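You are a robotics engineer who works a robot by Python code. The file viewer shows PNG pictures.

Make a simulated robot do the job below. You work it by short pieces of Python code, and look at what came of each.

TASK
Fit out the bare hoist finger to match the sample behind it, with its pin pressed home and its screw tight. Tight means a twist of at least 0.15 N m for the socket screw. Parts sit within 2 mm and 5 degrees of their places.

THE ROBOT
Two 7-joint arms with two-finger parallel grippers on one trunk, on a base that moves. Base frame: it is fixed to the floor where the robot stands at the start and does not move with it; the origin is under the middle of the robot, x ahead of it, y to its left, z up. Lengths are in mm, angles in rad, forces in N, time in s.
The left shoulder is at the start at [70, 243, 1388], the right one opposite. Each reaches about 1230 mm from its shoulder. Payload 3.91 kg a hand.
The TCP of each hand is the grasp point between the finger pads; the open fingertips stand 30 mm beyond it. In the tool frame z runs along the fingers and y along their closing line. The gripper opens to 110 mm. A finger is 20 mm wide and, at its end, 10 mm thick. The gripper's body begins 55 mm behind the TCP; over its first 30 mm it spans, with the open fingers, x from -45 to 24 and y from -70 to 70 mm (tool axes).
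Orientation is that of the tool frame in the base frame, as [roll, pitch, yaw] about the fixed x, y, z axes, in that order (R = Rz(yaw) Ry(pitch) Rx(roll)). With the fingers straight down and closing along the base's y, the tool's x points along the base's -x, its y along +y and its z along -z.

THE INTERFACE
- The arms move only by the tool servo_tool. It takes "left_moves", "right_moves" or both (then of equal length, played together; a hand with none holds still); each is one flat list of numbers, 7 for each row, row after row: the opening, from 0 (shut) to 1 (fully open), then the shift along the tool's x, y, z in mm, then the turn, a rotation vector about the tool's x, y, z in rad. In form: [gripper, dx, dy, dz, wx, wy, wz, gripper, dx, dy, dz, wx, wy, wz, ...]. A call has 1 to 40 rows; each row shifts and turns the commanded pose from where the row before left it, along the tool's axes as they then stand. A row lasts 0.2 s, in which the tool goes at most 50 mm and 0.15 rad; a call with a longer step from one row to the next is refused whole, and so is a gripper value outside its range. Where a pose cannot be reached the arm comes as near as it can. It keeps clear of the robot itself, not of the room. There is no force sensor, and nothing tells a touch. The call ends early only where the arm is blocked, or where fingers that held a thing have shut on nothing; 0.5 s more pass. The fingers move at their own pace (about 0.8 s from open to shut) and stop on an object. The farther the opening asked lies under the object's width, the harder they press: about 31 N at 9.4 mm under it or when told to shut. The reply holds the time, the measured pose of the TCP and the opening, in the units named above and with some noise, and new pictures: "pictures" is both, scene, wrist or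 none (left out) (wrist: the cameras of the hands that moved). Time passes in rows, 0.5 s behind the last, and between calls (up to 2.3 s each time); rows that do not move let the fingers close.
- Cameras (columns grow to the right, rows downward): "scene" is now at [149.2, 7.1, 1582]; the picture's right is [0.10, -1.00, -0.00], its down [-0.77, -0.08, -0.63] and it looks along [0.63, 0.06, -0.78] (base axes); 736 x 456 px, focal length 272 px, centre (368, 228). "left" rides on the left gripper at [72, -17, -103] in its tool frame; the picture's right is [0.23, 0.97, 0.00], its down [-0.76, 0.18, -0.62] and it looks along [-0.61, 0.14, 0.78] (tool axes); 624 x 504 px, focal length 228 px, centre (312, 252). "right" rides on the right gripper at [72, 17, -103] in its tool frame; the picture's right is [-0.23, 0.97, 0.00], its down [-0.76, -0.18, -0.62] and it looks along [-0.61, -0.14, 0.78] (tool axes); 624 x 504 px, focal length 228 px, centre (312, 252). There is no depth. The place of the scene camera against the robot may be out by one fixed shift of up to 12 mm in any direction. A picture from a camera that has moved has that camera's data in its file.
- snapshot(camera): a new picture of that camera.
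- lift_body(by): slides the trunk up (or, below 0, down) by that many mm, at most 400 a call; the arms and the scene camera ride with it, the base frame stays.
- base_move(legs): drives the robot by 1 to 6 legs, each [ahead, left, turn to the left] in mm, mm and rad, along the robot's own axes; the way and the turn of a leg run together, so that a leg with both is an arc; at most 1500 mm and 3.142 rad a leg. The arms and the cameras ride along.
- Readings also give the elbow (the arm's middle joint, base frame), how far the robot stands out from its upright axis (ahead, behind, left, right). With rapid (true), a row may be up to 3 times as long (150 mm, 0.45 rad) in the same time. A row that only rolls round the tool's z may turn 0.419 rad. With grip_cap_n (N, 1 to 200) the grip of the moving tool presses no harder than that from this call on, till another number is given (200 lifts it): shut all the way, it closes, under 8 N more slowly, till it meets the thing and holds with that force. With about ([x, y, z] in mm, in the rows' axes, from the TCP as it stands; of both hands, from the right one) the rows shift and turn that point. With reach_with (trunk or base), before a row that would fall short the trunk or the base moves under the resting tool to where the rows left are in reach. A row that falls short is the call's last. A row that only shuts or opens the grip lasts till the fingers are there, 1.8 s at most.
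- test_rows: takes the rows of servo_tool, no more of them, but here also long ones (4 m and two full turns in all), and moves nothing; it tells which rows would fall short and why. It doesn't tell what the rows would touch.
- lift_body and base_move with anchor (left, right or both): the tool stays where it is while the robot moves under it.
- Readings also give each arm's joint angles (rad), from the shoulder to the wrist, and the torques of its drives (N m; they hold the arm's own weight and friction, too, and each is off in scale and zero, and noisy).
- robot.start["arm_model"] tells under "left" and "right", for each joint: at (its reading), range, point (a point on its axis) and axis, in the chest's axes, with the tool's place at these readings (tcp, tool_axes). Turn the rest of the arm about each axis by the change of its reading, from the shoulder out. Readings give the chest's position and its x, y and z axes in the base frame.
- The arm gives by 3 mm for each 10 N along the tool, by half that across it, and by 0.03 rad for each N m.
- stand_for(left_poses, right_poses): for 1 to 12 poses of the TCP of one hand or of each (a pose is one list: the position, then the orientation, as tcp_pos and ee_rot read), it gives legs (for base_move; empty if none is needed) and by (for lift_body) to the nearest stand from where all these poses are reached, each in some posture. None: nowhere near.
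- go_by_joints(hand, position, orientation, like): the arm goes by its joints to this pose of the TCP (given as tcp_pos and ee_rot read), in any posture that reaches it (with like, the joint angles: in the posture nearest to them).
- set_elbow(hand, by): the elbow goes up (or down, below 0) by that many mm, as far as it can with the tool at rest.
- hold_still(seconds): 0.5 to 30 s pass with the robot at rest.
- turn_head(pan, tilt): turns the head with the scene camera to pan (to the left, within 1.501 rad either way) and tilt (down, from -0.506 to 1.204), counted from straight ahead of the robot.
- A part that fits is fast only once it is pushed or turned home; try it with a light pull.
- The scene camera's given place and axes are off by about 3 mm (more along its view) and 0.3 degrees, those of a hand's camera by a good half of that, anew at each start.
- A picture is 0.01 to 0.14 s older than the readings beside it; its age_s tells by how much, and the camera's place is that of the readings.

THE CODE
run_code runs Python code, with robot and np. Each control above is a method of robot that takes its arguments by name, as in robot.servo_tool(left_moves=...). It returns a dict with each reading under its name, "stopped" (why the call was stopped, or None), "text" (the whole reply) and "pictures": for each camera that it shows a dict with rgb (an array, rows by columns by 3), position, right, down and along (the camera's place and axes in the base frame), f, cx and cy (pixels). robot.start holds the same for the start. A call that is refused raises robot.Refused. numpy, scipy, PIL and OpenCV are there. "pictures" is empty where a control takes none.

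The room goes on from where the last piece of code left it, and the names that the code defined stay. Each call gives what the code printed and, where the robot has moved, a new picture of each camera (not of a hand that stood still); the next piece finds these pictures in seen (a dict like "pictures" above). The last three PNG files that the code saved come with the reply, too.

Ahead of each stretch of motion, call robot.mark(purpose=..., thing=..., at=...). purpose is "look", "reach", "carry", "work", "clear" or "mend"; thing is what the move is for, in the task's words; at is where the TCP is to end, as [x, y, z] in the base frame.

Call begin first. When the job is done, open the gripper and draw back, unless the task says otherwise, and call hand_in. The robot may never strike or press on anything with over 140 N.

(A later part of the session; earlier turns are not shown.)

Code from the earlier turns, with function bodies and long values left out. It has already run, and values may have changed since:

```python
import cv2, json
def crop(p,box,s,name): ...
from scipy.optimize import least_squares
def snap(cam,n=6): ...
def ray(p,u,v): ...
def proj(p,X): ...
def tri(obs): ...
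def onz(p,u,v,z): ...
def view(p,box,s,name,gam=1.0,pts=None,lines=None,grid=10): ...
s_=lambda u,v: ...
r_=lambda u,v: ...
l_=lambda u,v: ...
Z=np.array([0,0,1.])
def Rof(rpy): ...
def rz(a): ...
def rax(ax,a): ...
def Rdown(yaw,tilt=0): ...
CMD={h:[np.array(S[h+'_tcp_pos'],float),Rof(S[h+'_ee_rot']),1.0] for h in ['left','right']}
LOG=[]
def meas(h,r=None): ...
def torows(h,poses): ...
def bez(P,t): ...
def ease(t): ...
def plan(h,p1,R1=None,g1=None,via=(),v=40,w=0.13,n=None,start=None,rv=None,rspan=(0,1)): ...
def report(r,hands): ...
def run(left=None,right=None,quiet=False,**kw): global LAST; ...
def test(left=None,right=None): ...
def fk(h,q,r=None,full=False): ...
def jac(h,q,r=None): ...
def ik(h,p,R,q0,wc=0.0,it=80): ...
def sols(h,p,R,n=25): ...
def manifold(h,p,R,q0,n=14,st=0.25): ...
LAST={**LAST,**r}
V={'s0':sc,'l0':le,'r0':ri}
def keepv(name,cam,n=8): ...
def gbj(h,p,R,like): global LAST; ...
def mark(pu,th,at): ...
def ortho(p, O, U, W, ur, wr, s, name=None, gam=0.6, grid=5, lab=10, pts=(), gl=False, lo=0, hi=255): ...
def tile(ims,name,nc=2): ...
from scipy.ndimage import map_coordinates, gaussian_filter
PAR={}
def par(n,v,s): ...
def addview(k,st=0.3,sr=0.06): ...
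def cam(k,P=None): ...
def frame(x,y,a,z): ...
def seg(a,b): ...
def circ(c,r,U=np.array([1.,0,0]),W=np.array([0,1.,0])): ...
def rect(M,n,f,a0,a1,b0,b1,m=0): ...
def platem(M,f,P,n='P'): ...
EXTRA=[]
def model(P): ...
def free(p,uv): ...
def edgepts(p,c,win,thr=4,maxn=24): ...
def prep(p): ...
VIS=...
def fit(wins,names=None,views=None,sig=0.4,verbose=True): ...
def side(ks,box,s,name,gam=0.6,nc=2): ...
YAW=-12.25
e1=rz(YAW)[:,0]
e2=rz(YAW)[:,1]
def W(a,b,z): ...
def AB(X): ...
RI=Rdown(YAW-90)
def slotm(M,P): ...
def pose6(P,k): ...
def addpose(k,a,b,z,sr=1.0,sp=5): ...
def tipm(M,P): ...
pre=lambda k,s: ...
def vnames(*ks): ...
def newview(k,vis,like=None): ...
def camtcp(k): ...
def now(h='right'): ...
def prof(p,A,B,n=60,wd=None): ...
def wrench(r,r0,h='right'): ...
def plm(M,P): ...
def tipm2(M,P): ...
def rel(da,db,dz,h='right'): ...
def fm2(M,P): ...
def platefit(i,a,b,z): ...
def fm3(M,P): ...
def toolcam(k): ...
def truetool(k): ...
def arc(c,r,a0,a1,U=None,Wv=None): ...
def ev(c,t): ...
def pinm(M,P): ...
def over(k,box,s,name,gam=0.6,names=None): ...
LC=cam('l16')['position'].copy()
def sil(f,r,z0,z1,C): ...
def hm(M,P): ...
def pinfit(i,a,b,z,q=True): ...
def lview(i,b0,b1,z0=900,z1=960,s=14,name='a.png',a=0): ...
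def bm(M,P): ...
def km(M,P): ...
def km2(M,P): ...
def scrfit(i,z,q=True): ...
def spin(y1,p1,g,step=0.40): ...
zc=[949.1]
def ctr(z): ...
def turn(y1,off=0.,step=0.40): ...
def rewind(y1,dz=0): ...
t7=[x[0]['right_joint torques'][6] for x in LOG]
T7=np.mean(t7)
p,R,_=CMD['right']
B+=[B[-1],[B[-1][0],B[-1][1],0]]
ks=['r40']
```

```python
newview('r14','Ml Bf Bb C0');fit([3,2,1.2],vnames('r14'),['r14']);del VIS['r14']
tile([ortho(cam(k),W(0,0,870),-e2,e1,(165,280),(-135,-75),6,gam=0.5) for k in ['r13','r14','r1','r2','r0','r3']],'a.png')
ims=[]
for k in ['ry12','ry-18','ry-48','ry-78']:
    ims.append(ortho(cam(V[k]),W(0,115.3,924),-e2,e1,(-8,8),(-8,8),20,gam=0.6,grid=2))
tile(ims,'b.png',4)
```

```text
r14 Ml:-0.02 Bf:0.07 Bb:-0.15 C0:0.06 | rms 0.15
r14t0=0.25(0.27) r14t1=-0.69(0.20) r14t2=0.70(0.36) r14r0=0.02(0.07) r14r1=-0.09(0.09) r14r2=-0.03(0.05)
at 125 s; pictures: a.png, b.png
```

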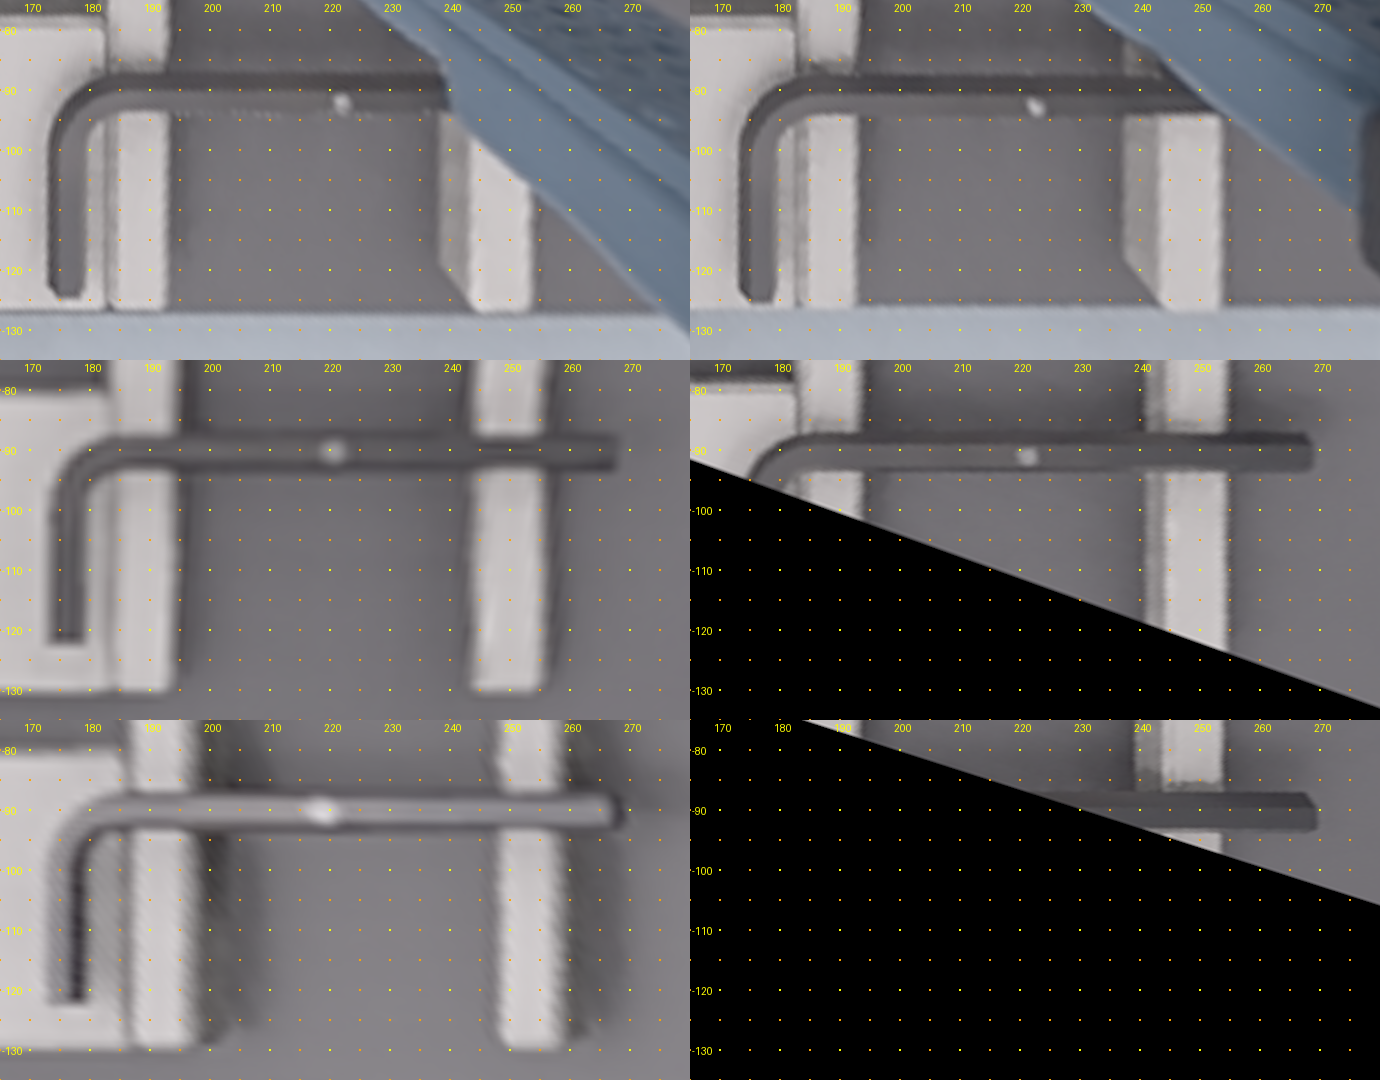

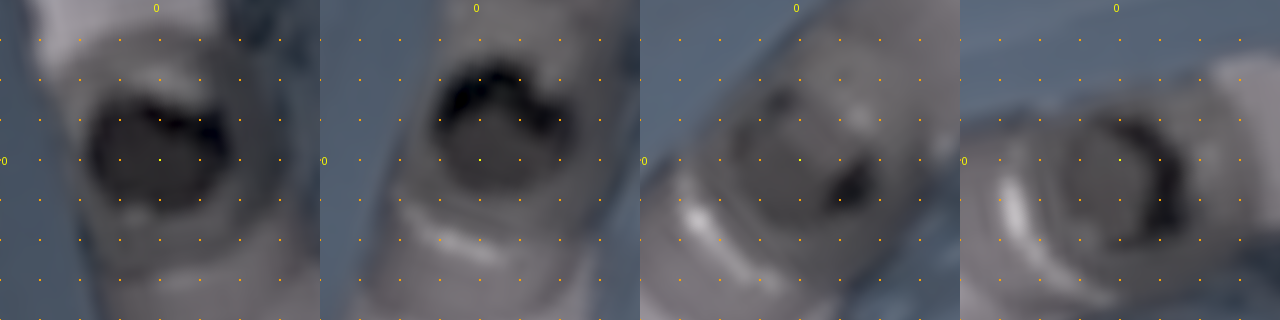

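```python
RK=rax(e2,30)@RI;KZ=25.8;RHO=50.
kg=W(-90.2,-176.2-RHO,870);pk=kg-RK[:,2]*KZ
kend=RK.T@(W(-123.3,-176.2,870)-pk);print(kend)
def Ruse(psi): return rz(psi)@rax(e2,-90)@RK
def puse(psi,E): return E-Ruse(psi)@kend
E0=W(0,115.3,921.3)
print(Ruse(133)@RK.T@(-e1))
p0,R0,_=CMD['right']
test(right=[[p0+45*Z,R0,.2],[pk+60*Z,RK,.2],[pk,RK,.2],[pk+100*Z,RK,.2],[puse(138,E0)+50*Z,Ruse(138),0],[puse(138,E0),Ruse(138),0],[puse(155,E0),Ruse(155),0],[puse(110,E0),Ruse(110),0],[puse(80,E0),Ruse(80),0]])
q=np.array(LAST['right_joint angles'])
q,e=ik('right',pk,RK,q,0.3);print(q,e,fk('right',q,full=True)[2][3])
for psi in (160,138,120,100,90,80):
    p,R=puse(psi,E0),Ruse(psi);q,e=ik('right',p,R,q,0.3);pts=fk('right',q,full=True)[2]
    print(psi,q,round(e,4),'tcp',AB(p).round(),'elbow',AB(pts[3]).round(),'wrist',AB(pts[5]).round(),'body low',AB(p+R@[24,-70,-55]).round(),AB(p+R@[-45,-70,-55]).round(),AB(p+R@[30,-75,-85]).round())
```

```text
[ 50.   -28.67  42.35]
[ 0. -0. -1.]
every row is in reach
[ 0.96  1.12 -1.41  1.73  1.62 -1.59  2.37] 7.86099081286481e-16 [ 332.64 -416.27 1235.63]
160 [ 1.08  0.46 -1.32  1.13  2.14 -1.79 -0.32] 0.0 tcp [ 38. 155. 967.] elbow [-150. -254. 1158.] wrist [ 193.   98. 1062.] body low [108. 104. 934.] [131. 169. 934.] [132.  88. 945.]
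138 [ 0.92  0.55 -1.08  1.27  2.07 -1.56 -0.07] 0.0 tcp [ 50. 138. 967.] elbow [-193. -312. 1112.] wrist [ 172.   27. 1062.] body low [ 95.  64. 934.] [142. 116. 934.] [113.  41. 945.]
120 [ 0.77  0.61 -0.89  1.41  1.96 -1.36  0.15] 0.0 tcp [ 54. 121. 967.] elbow [-238. -353. 1073.] wrist [ 137.  -22. 1062.] body low [ 75.  37. 934.] [135.  72. 934.] [ 84.  10. 945.]
100 [ 0.61  0.66 -0.74  1.58  1.78 -1.11  0.42] 0.0 tcp [ 53. 102. 967.] elbow [-293. -391. 1039.] wrist [  82.  -60. 1062.] body low [ 44.  16. 934.] [112.  28. 934.] [ 43. -13. 945.]
90 [ 0.54  0.68 -0.68  1.66  1.66 -0.98  0.58] 0.0 tcp [ 50.  93. 967.] elbow [-319. -408. 1028.] wrist [  50.  -72. 1062.] body low [ 26.  10. 934.] [ 95.  10. 934.] [ 20. -18. 945.]
80 [ 0.49  0.72 -0.68  1.74  1.52 -0.84  0.78] 0.0 tcp [ 45.  85. 967.] elbow [-339. -428. 1027.] wrist [  17.  -77. 1062.] body low [  7.   7. 934.] [ 75.  -5. 934.] [ -3. -20. 945.]
at 125 s; pictures: scene
```

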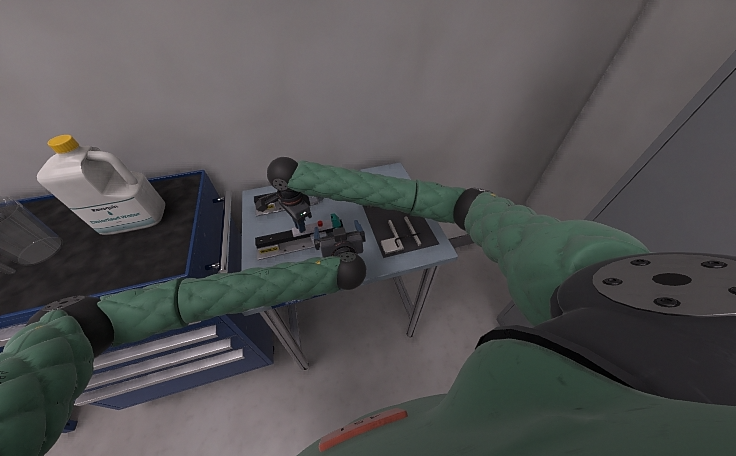

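```python
p0,R0,_=CMD['right']
mark('clear','socket screw',W(0,55,976))
B=[[p0,R0,0.2]]+plan('right',W(0,55,976),RI,0.2,via=[p0+32*Z],v=25)
r=run(right=B);keepv('r41','right',24);keepv('l41','left')
mark('reach','hex key',pk)
ph=pk-RK[:,2]*22
B=plan('right',ph,RK,0.125,via=[W(5,-40,1000),W(0,-200,990),ph-RK[:,2]*50],v=42,rspan=(0.2,0.9))
r=run(right=B);rfree=r;keepv('r42','right');keepv('l42','left')
lview(41,-25,145,895,950,8,'a.png')
ortho(cam(V['r41']),W(0,115.3,924),-e2,e1,(-10,10),(-10,10),30,'b.png',gam=0.6,grid=2)
view(V['r42'],(180,90,400,260),5.5,'c.png',0.6)
```

```text
right pos [767.4 116.1 975.1] err [ 0.33 -1.15 -0.9 ] roterr deg [ 0.04  0.2  -0.29] open 21.7
   q [0.775, 0.661, -0.937, 1.847, 0.997, -1.782, 2.71] tau [54.97, 5.5, 9.03, 13.12, -0.34, -0.72, 0.6] elbow [436.6, -255.8, 1087.9]
t 126.3 stopped None
right pos [ 642.9 -144.4  910.1] err [ 0.29 -0.92 -1.3 ] roterr deg [ 0.13 -0.2  -0.17] open 13.4
   q [0.614, 1.058, -0.906, 1.759, 1.487, -1.803, 2.388] tau [40.9, 21.36, 9.63, 10.74, 0.17, -0.99, 0.58] elbow [294.4, -400.4, 1161.2]
t 129.3 stopped None
at 129 s; pictures: scene, right, a.png, b.png, c.png
```

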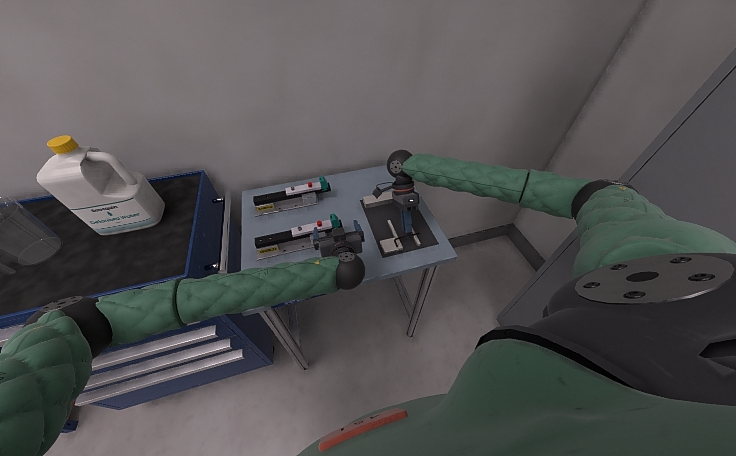

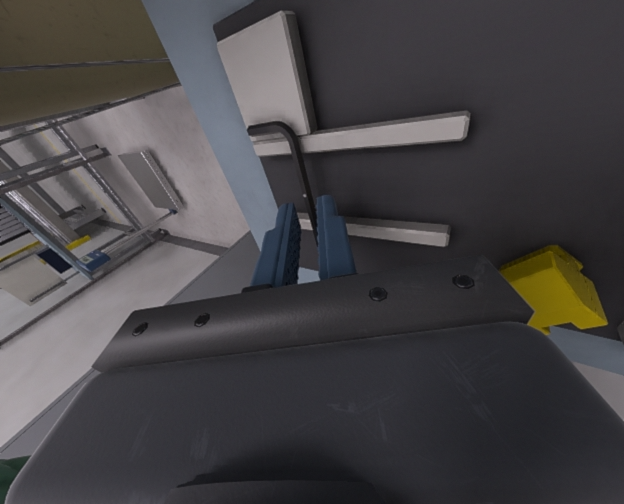

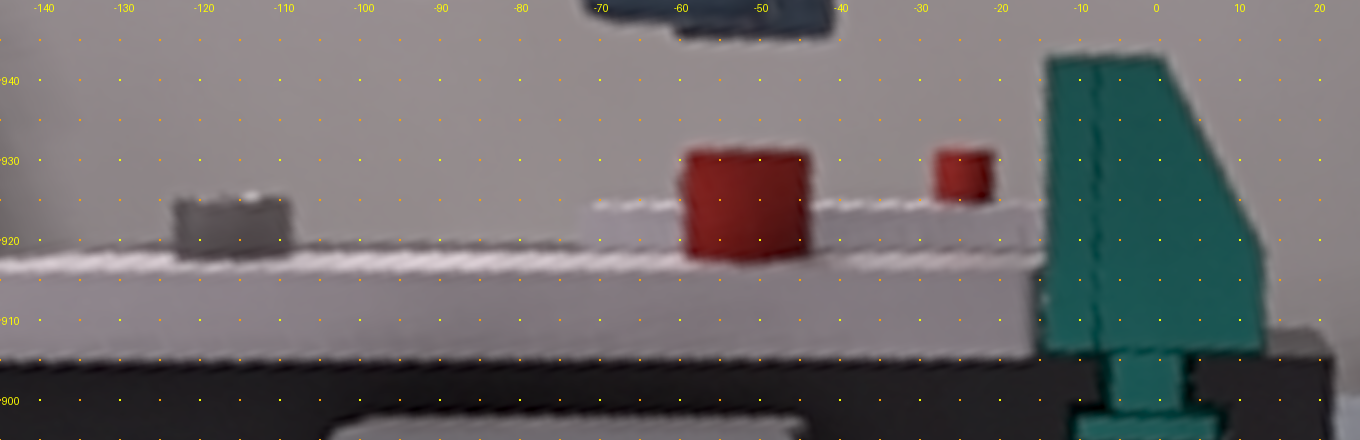

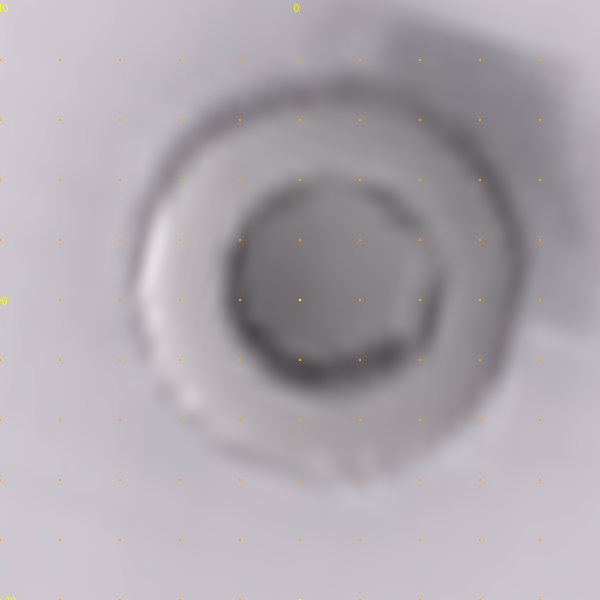

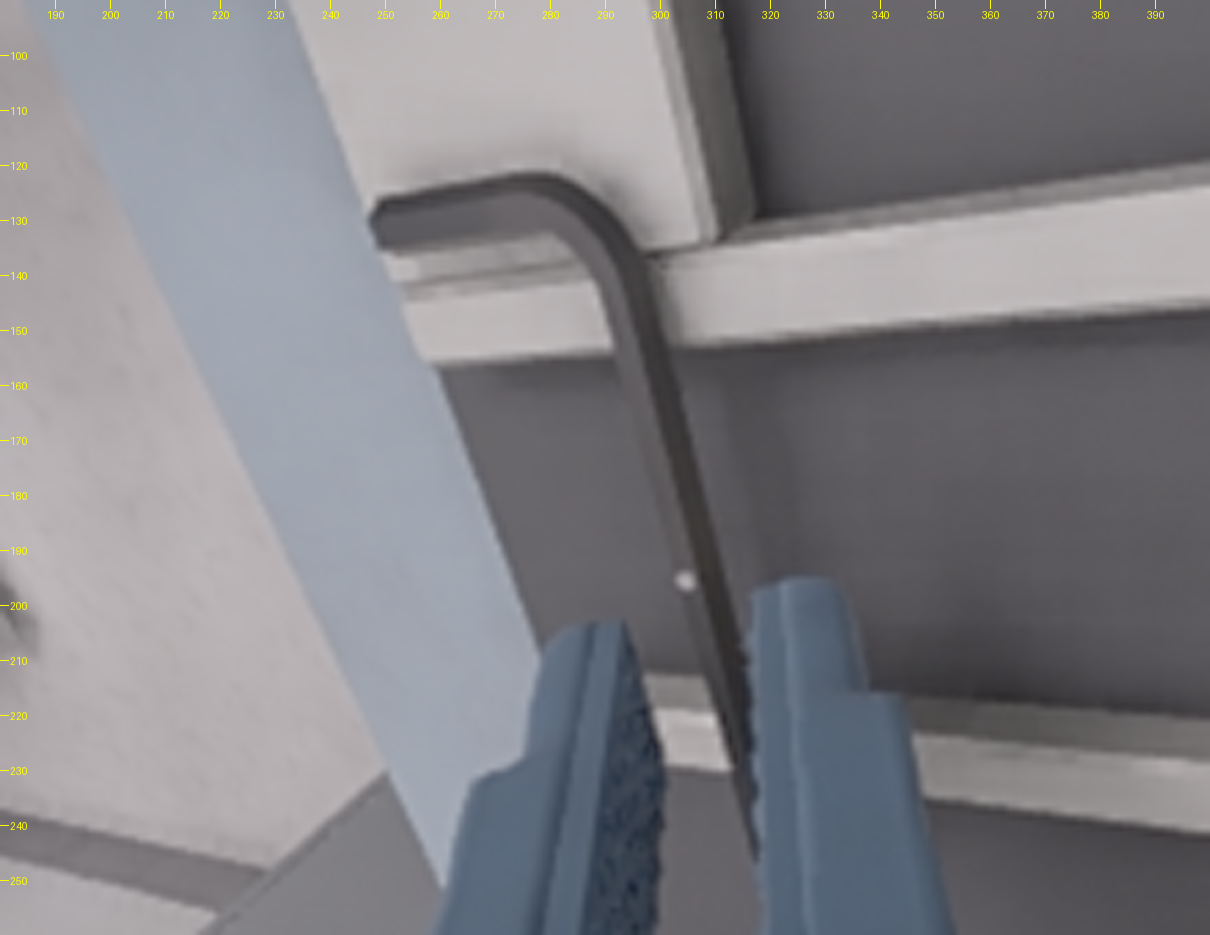

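```python
for n,v in dict(Ya=-90.2,Yb=-176.2,Yz=870,Yr=0,Yd=6.2,R1a=-184,R1b=-194,R2b=-254,Rz=866.9).items(): par(n,v,1.5)
KV={k:cam(V[k])['position'] for k in ['r42','r13','r14','r2','r1','r0']}
def ym(M,P):
    R=rz(YAW+P['Yr']);o=W(P['Ya'],P['Yb'],P['Yz'])
    for k,C in KV.items():
        M['YL0'+k],M['YL1'+k]=sil(lambda u,v,w:o+R@[0,-w,0],P['Yd']/2,12,58,C)
        M['YS0'+k],M['YS1'+k]=sil(lambda u,v,w:o+R@[-w,0,0],P['Yd']/2,13,30,C)
    M['R1b']=seg(W(-80,P['R1b'],P['Rz']),W(-5,P['R1b'],P['Rz']));M['R2b']=seg(W(-60,P['R2b'],P['Rz']),W(-5,P['R2b'],P['Rz']))
EXTRA.append(ym)
sv=dict(VIS)
addview('r42',.7,.08)
for k in KV: VIS[k]=' '.join(x+k for x in (['YL0','YL1']+(['YS0','YS1'] if k!='r2' else [])))
fit([2,1.2],'Ya Yb Yz Yr Yd'.split()+vnames('r42'),list(KV))
tp,tR=truetool('r42');kg=W(PAR['Ya'],PAR['Yb'],PAR['Yz'])+rz(YAW+PAR['Yr'])@[0,-RHO,0];print(AB(tp),AB(CMD['right'][0]),tR.T@(kg-tp))
over('r42',(220,100,360,240),7,'a.png');VIS.clear();VIS.update(sv)
```

```text
r42 YL0r42:0.07 YL1r42:-0.09 YS0r42:-0.11 YS1r42:0.11 | rms 0.16
r13 YL0r13:0.06 YL1r13:-0.58 YS0r13:0.05 YS1r13:0.27 | rms 0.37
r14 YL0r14:0.64 YL1r14:-0.02 YS0r14:-0.20 YS1r14:-0.03 | rms 0.38
r2 YL0r2:-0.81 YL1r2:0.00 | rms 0.55
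r1 YL0r1:-0.72 YL1r1:0.38 YS0r1:-0.02 YS1r1:0.05 | rms 0.41
r0 YL0r0:0.70 YL1r0:-0.01 YS0r0:0.07 YS1r0:-0.49 | rms 0.51
Ya=-90.33(0.09) Yb=-176.27(0.06) Yz=870.28(0.12) Yr=-0.23(0.12) Yd=6.44(0.04) r42t0=0.03(0.44) r42t1=0.64(0.23) r42t2=-0.07(0.54) r42r0=0.01(0.08) r42r1=-0.00(0.08) r42r2=-0.02(0.07)
[ -65.96 -225.3   911.99] [ -66.3 -226.2  911.4] [-1.04 -0.59 48.41]
at 129 s; pictures: a.png
```

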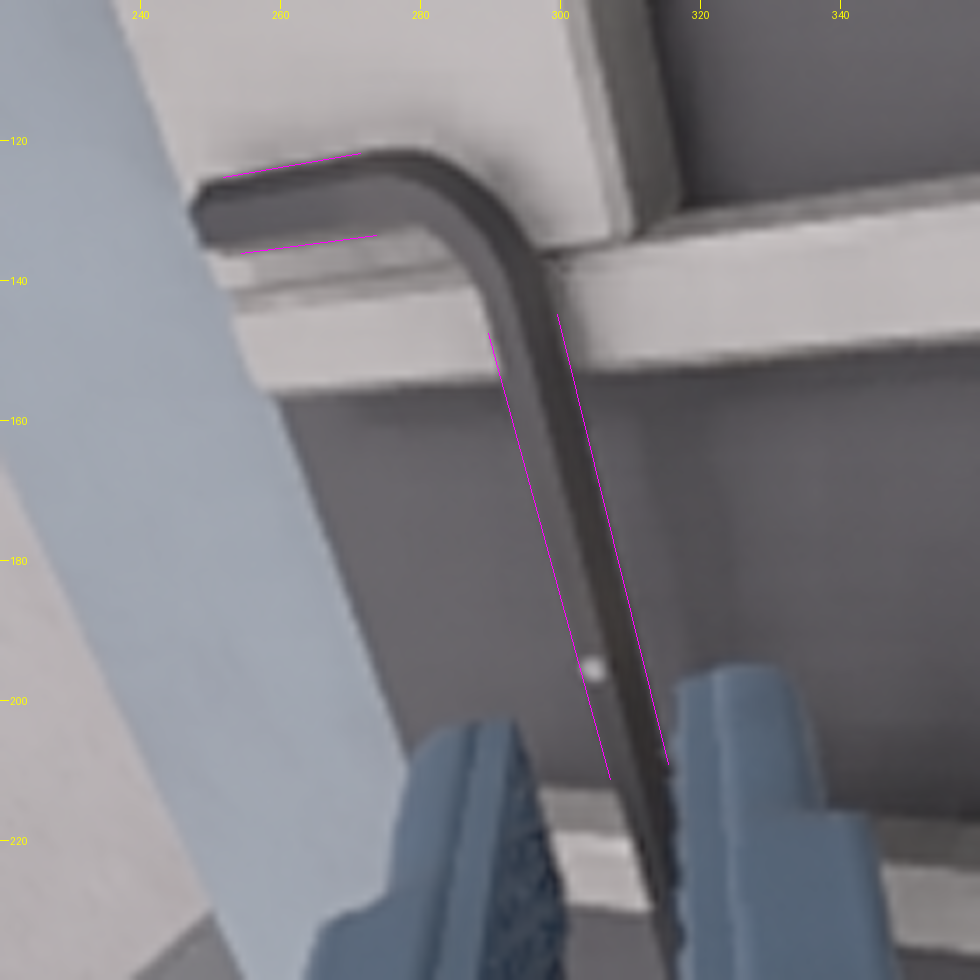

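```python
pk=CMD['right'][0]+RK@[-0.8,-0.7,23.2]
r=run(right=plan('right',pk,n=4));print(wrench(r,rfree));keepv('r43','right')
r=run(right=[[pk,RK,0]]);print(wrench(r,rfree));keepv('r44','right')
side(['r43','r44'],(220,90,360,250),4.7,'a.png')
```

```text
right pos [ 630.9 -142.   891.9] err [ 0.38 -0.33  0.25] roterr deg [ 0.13 -0.2  -0.17] open 13.4
   q [0.586, 1.058, -0.913, 1.761, 1.47, -1.773, 2.382] tau [41.08, 21.3, 9.91, 10.86, 0.19, -1.22, 0.57] elbow [289.2, -401.7, 1162.1]
t 130.9 stopped None
[ 0.39  0.23  0.73 -0.17  0.17  0.11]
right pos [ 631.2 -142.5  892.3] err [ 0.68 -0.83  0.65] roterr deg [ 0.21 -0.11 -0.17] open 5.5
   q [0.586, 1.058, -0.913, 1.759, 1.471, -1.775, 2.381] tau [38.99, 22.18, 9.38, 10.62, 0.33, -0.91, 0.62] elbow [289.2, -401.7, 1162.1]
t 131.7 stopped None
[-2.8  -1.96 -0.44  0.47 -0.35 -0.31]
at 132 s; pictures: scene, right, a.png
```

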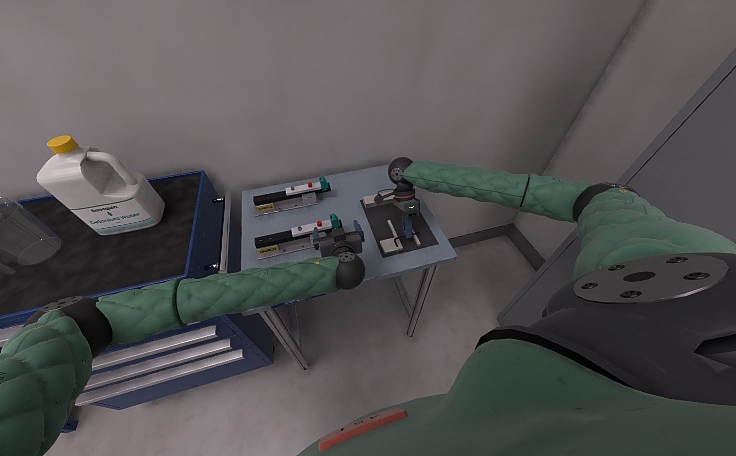

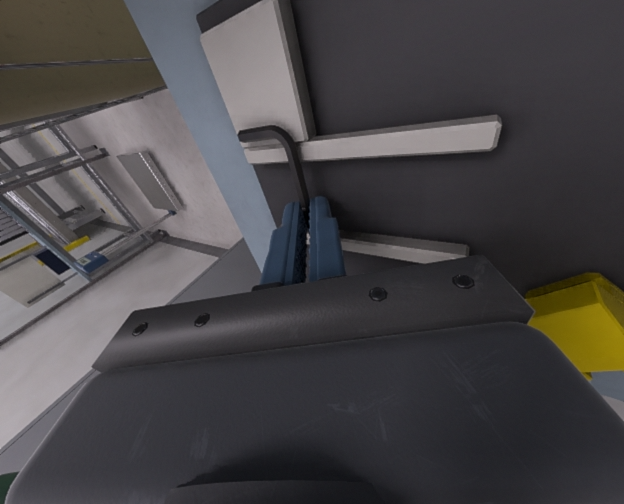

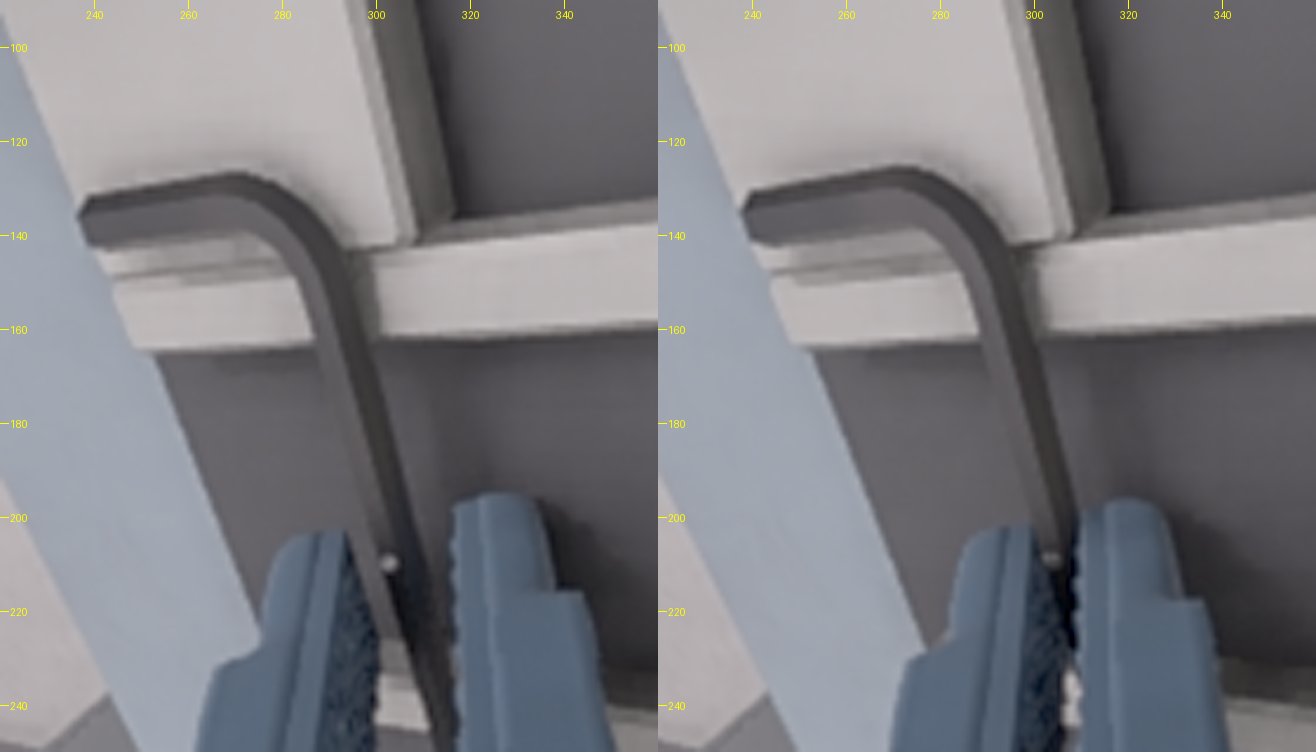

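```python
kend=np.array([50.3,-28.67,42.0])
PSI=137.
E=W(-0.8,114.8,936)
pu=puse(PSI,E)
B=plan('right',pu,Ruse(PSI),via=[pk+110*Z,W(70,-200,1040),W(100,60,1050),pu+45*Z],v=45,w=0.149,rspan=(0.06,0.88))
HP=np.array([[x,y,z] for x in (-50,30) for y in (-75,75) for z in (-55,-110)]+[[98,y,z] for y in (-5,45) for z in (-95,-135)]+[[x,y,30] for x in (-45,53) for y in (-14,14)]+[list(kend)]+[[x,y,-190] for x in (-55,55) for y in (-55,55)],float)
def clear(B):
    boxes={'left':([-400,-80,900],[-45,95,1090]),'build':([-26,-21,850],[26,260,931]),'tip':([-15,-13,900],[15,14,943]),'sample':([174,-21,850],[226,260,943]),'tray':([-130,-320,850],[140,-120,895])}
    for i,(p,R,g) in enumerate(B):
        X=np.array([AB(p+R@h) for h in HP])
        print(i,AB(p).round(),(rz(-YAW)@R[:,2]).round(2),{k:round(float(np.linalg.norm(np.maximum(0,np.maximum(np.array(lo)-X,X-np.array(hi))),axis=1).min())) for k,(lo,hi) in boxes.items()})
clear(B[::2]+[B[-1]]);t=test(right=B);print(len(B))
```

```text
0 [ -78. -227.  901.] [-0.5  -0.   -0.87] {'left': 50, 'build': 112, 'tip': 117, 'sample': 189, 'tray': 0}
1 [ -73. -225.  925.] [-0.5   0.   -0.87] {'left': 50, 'build': 120, 'tip': 122, 'sample': 194, 'tray': 0}
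2 [ -60. -219.  951.] [-0.45  0.06 -0.89] {'left': 51, 'build': 139, 'tip': 137, 'sample': 211, 'tray': 17}
3 [ -39. -205.  976.] [-0.41  0.13 -0.9 ] {'left': 51, 'build': 132, 'tip': 141, 'sample': 201, 'tray': 37}
4 [ -12. -178.  997.] [-0.38  0.22 -0.9 ] {'left': 43, 'build': 117, 'tip': 120, 'sample': 187, 'tray': 55}
5 [  15. -139. 1014.] [-0.37  0.32 -0.88] {'left': 26, 'build': 106, 'tip': 103, 'sample': 155, 'tray': 71}
6 [  39.  -88. 1025.] [-0.37  0.41 -0.83] {'left': 14, 'build': 88, 'tip': 93, 'sample': 126, 'tray': 81}
7 [  55.  -33. 1031.] [-0.4   0.49 -0.77] {'left': 31, 'build': 72, 'tip': 72, 'sample': 100, 'tray': 120}
8 [  63.   22. 1030.] [-0.44  0.56 -0.7 ] {'left': 41, 'build': 75, 'tip': 63, 'sample': 90, 'tray': 125}
9 [  64.   68. 1025.] [-0.5   0.59 -0.63] {'left': 46, 'build': 63, 'tip': 64, 'sample': 59, 'tray': 151}
10 [  60.  102. 1017.] [-0.57  0.6  -0.56] {'left': 43, 'build': 47, 'tip': 77, 'sample': 44, 'tray': 161}
11 [  55.  123. 1007.] [-0.63  0.59 -0.51] {'left': 42, 'build': 30, 'tip': 89, 'sample': 35, 'tray': 165}
12 [ 51. 133. 996.] [-0.63  0.59 -0.5 ] {'left': 42, 'build': 19, 'tip': 89, 'sample': 30, 'tray': 167}
13 [ 50. 136. 986.] [-0.63  0.59 -0.5 ] {'left': 43, 'build': 9, 'tip': 88, 'sample': 28, 'tray': 163}
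14 [ 50. 137. 982.] [-0.63  0.59 -0.5 ] {'left': 43, 'build': 5, 'tip': 87, 'sample': 28, 'tray': 160}
every row is in reach
28
at 132 s; pictures: scene
```

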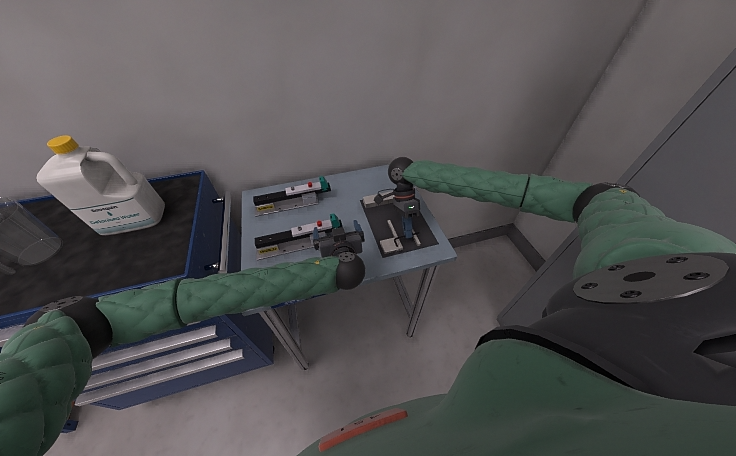

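```python
mark('carry','hex key',puse(PSI,W(-0.8,114.8,921)))
BK=B
r=run(right=B);rfree=r;keepv('r45','right');keepv('l45','left')
lview(45,70,160,905,985,12,'a.png')
view(V['r45'],(150,50,370,260),5,'b.png',0.7)
```

```text
right pos [833.3 186.4 980.5] err [ 0.43 -0.02 -1.33] roterr deg [ 0.21 -0.06  0.18] open 5.5
   q [0.749, 0.456, -0.717, 1.333, 1.826, -1.733, 0.054] tau [64.38, 3.88, 6.69, 14.81, 0.81, -0.69, 0.65] elbow [467.4, -162.2, 1043.4]
t 137.7 stopped None
at 138 s; pictures: scene, right, a.png, b.png
```

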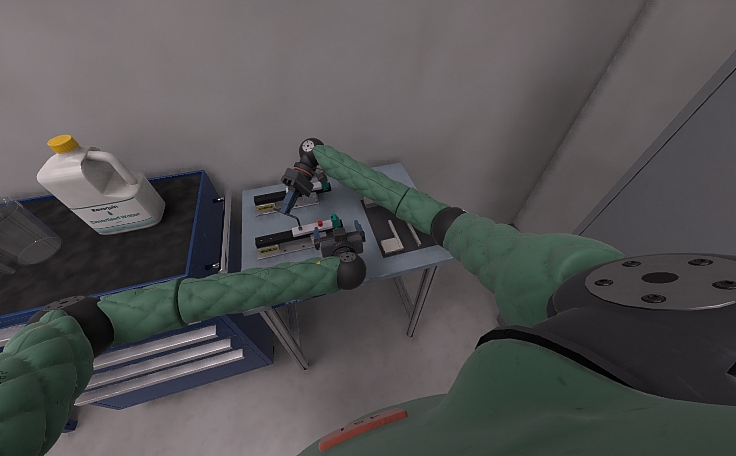

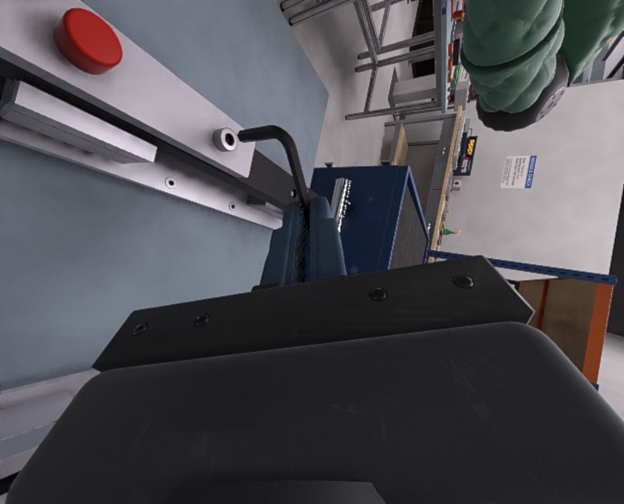

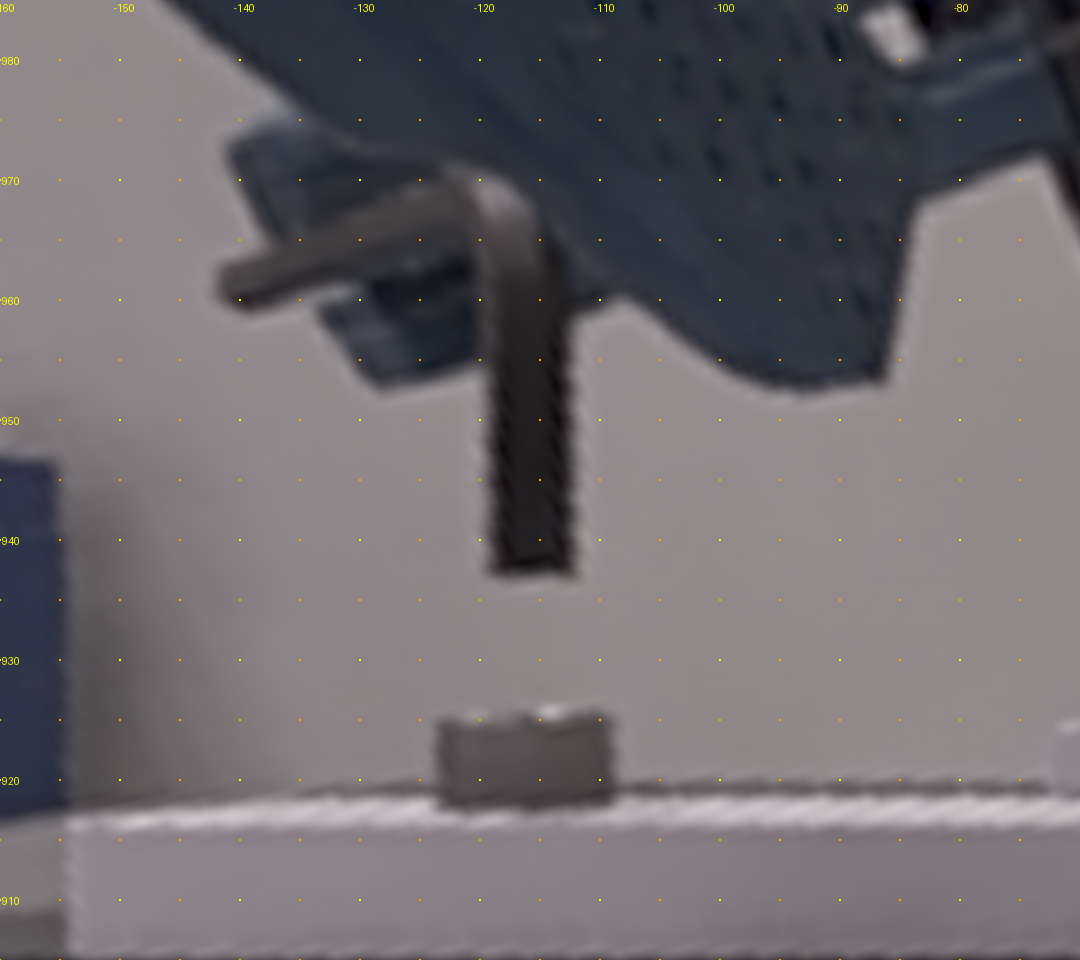

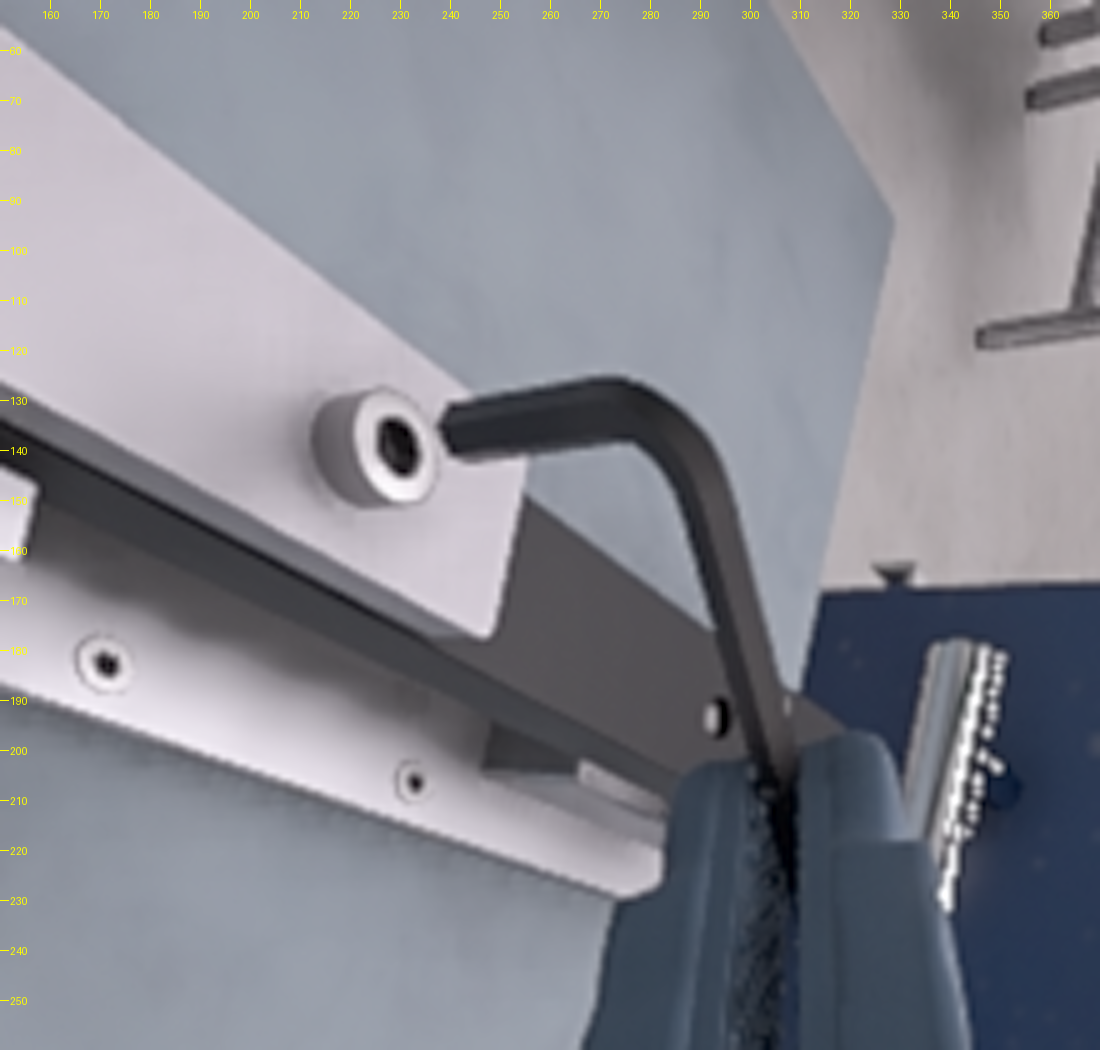

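```python
SC=W(0,115.8,925.2);RC=[None]
addpose('J',0,115.5,937);par('Jd0',6.3,.5);par('Jd1',6.7,.5)
def jm(M,P):
    f=pose6(P,'J')
    M['Jl0'],M['Jl1']=sil(f,P['Jd0']/2,1,17,LC);M['Je']=seg(f(1.2,-2.2,0),f(-1.2,2.2,0))
    M['Jr0'],M['Jr1']=sil(f,P['Jd1']/2,3,20,RC[0])
    M['Hd0'],M['Hd1']=sil(lambda u,v,w:SC+w*Z,6.3,-6.5,-1,LC)
    M['Sk']=circ(SC-.2*Z,3.3);M['Sk2']=arc(SC-.2*Z,3.3,-100,10);M['Slow']=arc(SC-7.6*Z,6.4,-110,20)
EXTRA[:]=[e for e in EXTRA if e.__name__ not in('ym','jm')]+[jm]
def keyfit(i,z,sk='Sk'):
    newview(f'r{i}',sk+' Slow');newview(f'l{i}','Fu Fu2 Hd0 Hd1','l27');RC[0]=cam(f'r{i}')['position']
    PAR[f'r{i}t2']=0
    fit([3,2,1.2],vnames(f'r{i}',f'l{i}'),[f'r{i}',f'l{i}'],verbose=False)
    tp,tR=truetool(f'r{i}');e=AB(tp+tR@kend)
    nm=addpose('J',e[0],e[1],z,sr=3)+['Jd0','Jd1']
    VIS[f'r{i}']+=' Jr0 Jr1';VIS[f'l{i}']+=' Jl0 Jl1 Je'
    fit([3,2,1.2],nm+vnames(f'r{i}',f'l{i}'),[f'r{i}',f'l{i}'])
    tp,tR=truetool(f'r{i}');print('key end - screw',AB(pose6(PAR,'J')(0,0,0))-AB(SC),'in tool',tR.T@(pose6(PAR,'J')(0,0,0)-tp))
    over(f'r{i}',(200,110,300,170),11,'a.png');over(f'l{i}',(400,160,490,240),9,'b.png')
    del VIS[f'r{i}'],VIS[f'l{i}']
keyfit(45,937)
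ortho(cam('r45'),SC,-e2,e1,(-10,10),(-10,10),25,'c.png',gam=0.6,grid=2)
```

```text
r45 Sk:0.07 Slow:0.33 Jr0:0.00 Jr1:0.03 | rms 0.22
l45 Fu:-0.04 Fu2:0.04 Hd0:-0.14 Hd1:0.22 Jl0:0.03 Jl1:-0.01 Je:-0.01 | rms 0.09
Ja=-0.23(0.17) Jb=115.05(0.19) Jz=936.97(0.26) Jra=-0.34(0.78) Jrb=-0.75(0.68) Jrz=-0.00(3.00) Jd0=6.18(0.14) Jd1=6.49(0.08) r45t0=-1.01(0.32) r45t1=0.78(0.48) r45t2=-0.17(0.59) r45r0=0.03(0.09) r45r1=0.04(0.10) r45r2=0.02(0.10) l45t0=0.19(0.75) l45t1=0.37(0.44) l45t2=0.95(0.35) l45r0=-0.12(0.04) l45r1=-0.03(0.09) l45r2=0.05(0.09)
key end - screw [-0.23 -0.75 11.77] in tool [ 50.63 -27.89  40.83]
at 138 s; pictures: a.png, b.png, c.png
```

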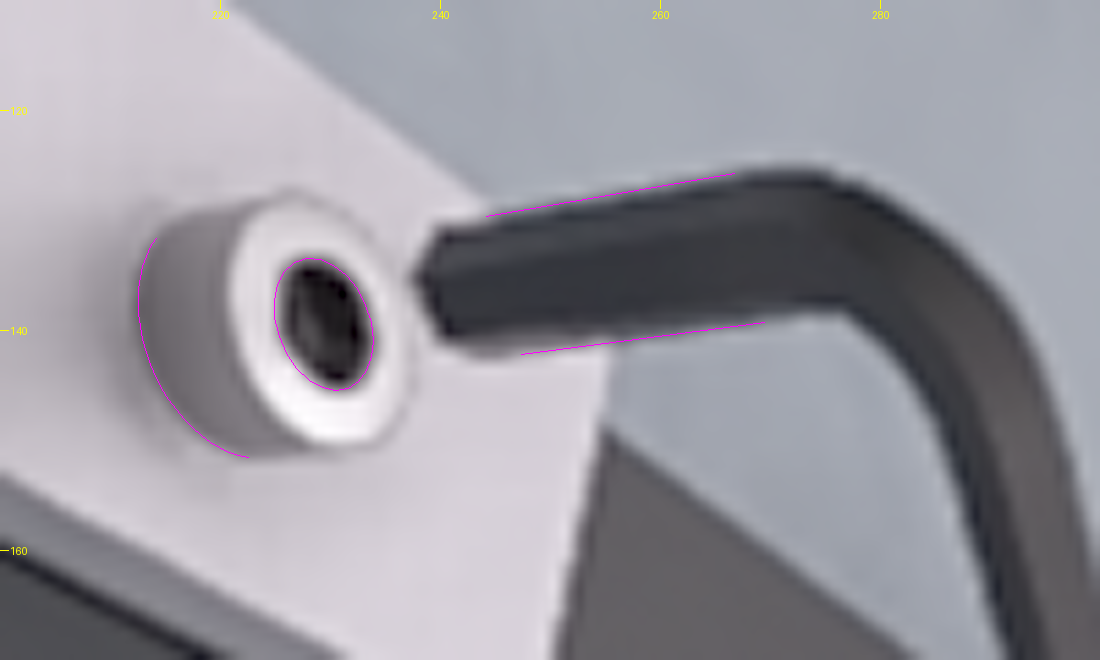

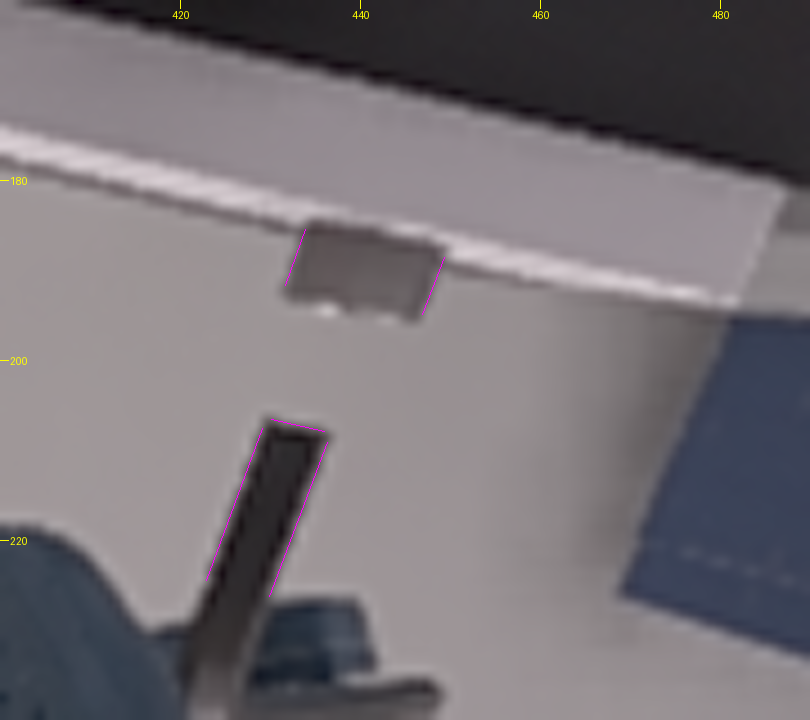

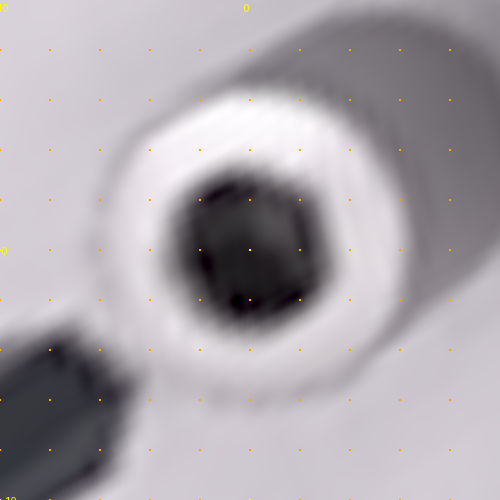

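```python
def hexfit(k,rad=4.8,gam=1.0):
    p=cam(k);c=proj(p,SC);x0,y0=int(c[0])-14,int(c[1])-14;ss=6
    u=x0+(np.arange(28*ss)+.5)/ss;v=y0+(np.arange(28*ss)+.5)/ss;U,Vv=np.meshgrid(u,v)
    d=p['along']+p['right']*((U-p['cx'])/p['f'])[...,None]+p['down']*((Vv-p['cy'])/p['f'])[...,None]
    X=p['position']+d*((SC[2]-p['position'][2])/d[...,2])[...,None]-SC;A=X@e1;Bb=X@e2
    I=(p['rgbf'][y0:y0+28,x0:x0+28].mean(2)/255)**gam;m=cv2.resize(np.hypot(A,Bb),(28,28),interpolation=cv2.INTER_AREA)<rad
    out=[]
    for th in range(0,60,4):
        def res(x):
            D=np.max([(A-x[0])*np.cos(t)+(Bb-x[1])*np.sin(t) for t in np.radians(th+30+60*np.arange(6))],0)
            M=cv2.resize(gaussian_filter(1/(1+np.exp(-(D-x[2])/0.06)),abs(x[3])*ss),(28,28),interpolation=cv2.INTER_AREA)[m]
            a=cv2.resize(A,(28,28),interpolation=cv2.INTER_AREA)[m];b=cv2.resize(Bb,(28,28),interpolation=cv2.INTER_AREA)[m]
            G=np.c_[M,1-M,M*a,M*b];return G@np.linalg.lstsq(G,I[m],rcond=None)[0]-I[m]
        s=least_squares(res,[0,0,3.1,.6],diff_step=1e-2);out.append((th,round(s.cost*1000,1),round(s.x[2],2)))
    print(k,[(a,float(b)) for a,b,c in out],out[0][2])
hexfit('r45');hexfit('r45',gam=2.2)
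newview('r41','Sk');fit([3,2,1.2],vnames('r41'),['r41'],verbose=False);del VIS['r41'];hexfit('r41')
```

```text
r45 [(0, 218.6), (4, 205.7), (8, 200.3), (12, 203.6), (16, 215.5), (20, 234.2), (24, 256.5), (28, 278.5), (32, 295.8), (36, 304.5), (40, 303.2), (44, 292.8), (48, 276.3), (52, 256.6), (56, 236.5)] 3.21
r45 [(0, 292.7), (4, 273.7), (8, 272.2), (12, 286.8), (16, 311.2), (20, 342.0), (24, 378.3), (28, 413.9), (32, 441.6), (36, 452.7), (40, 444.8), (44, 423.1), (48, 391.8), (52, 355.5), (56, 320.8)] 3.42
r41 [(0, 350.9), (4, 350.2), (8, 349.8), (12, 348.4), (16, 343.8), (20, 340.1), (24, 339.8), (28, 341.8), (32, 342.6), (36, 345.4), (40, 346.5), (44, 347.0), (48, 348.8), (52, 350.5), (56, 353.0)] 3.59
at 138 s; pictures: none, as the robot has not moved
```

```python
kend=np.array([50.6,-27.9,40.8])
Ec=CMD['right'][0]+CMD['right'][1]@kend;print(AB(Ec))
KT=rax(e1,0.3)@rax(e2,0.5)
def Ruse(psi): return rz(psi-137)@KT@rz(137)@rax(e2,-90)@RK
def kmove(psi1,d,n):
    global Ec,PSI
    E1=Ec+d[0]*e1+d[1]*e2+d[2]*Z
    B=[[puse(PSI+(psi1-PSI)*i/n,Ec+(E1-Ec)*i/n),Ruse(PSI+(psi1-PSI)*i/n),0] for i in range(1,n+1)]
    Ec,PSI=E1,psi1;return run(right=B)
clear([[puse(156,Ec-16*Z),Ruse(156),0]])
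r=kmove(156,(0.2,0.7,-9.3),4);rfree=r;keepv('r46','right',16);keepv('l46','left')
keyfit(46,927.5,'Sk2')
```

```text
[ -0.53 114.13 937.27]
0 [ 40. 152. 966.] [-0.8   0.35 -0.49] {'left': 40, 'build': 0, 'tip': 92, 'sample': 11, 'tray': 186}
right pos [828.3 202.5 970.5] err [ 1.28 -1.27 -1.71] roterr deg [0.19 0.25 0.02] open 5.5
   q [0.925, 0.442, -1.016, 1.201, 1.976, -1.862, -0.185] tau [69.62, 1.5, 8.77, 12.94, 1.12, -0.91, 0.71] elbow [519.9, -144.0, 1101.2]
t 138.9 stopped None
r46 Sk2:-0.20 Slow:0.05 Jr0:0.02 Jr1:0.01 | rms 0.15
l46 Fu:-0.06 Fu2:0.04 Hd0:-0.15 Hd1:0.17 Jl0:-0.00 Jl1:0.01 Je:-0.01 | rms 0.11
Ja=0.30(0.23) Jb=115.60(0.15) Jz=927.96(0.23) Jra=-0.12(0.61) Jrb=-0.14(0.89) Jrz=-0.00(3.00) Jd0=6.34(0.14) Jd1=6.46(0.08) r46t0=-0.55(0.42) r46t1=0.42(0.43) r46t2=0.46(0.61) r46r0=0.03(0.10) r46r1=0.03(0.10) r46r2=0.00(0.10) l46t0=0.20(0.75) l46t1=0.40(0.44) l46t2=0.96(0.35) l46r0=-0.12(0.04) l46r1=-0.03(0.09) l46r2=0.05(0.09)
key end - screw [ 0.3  -0.2   2.76] in tool [ 50.83 -27.73  39.53]
at 139 s; pictures: scene, right, a.png, b.png
```

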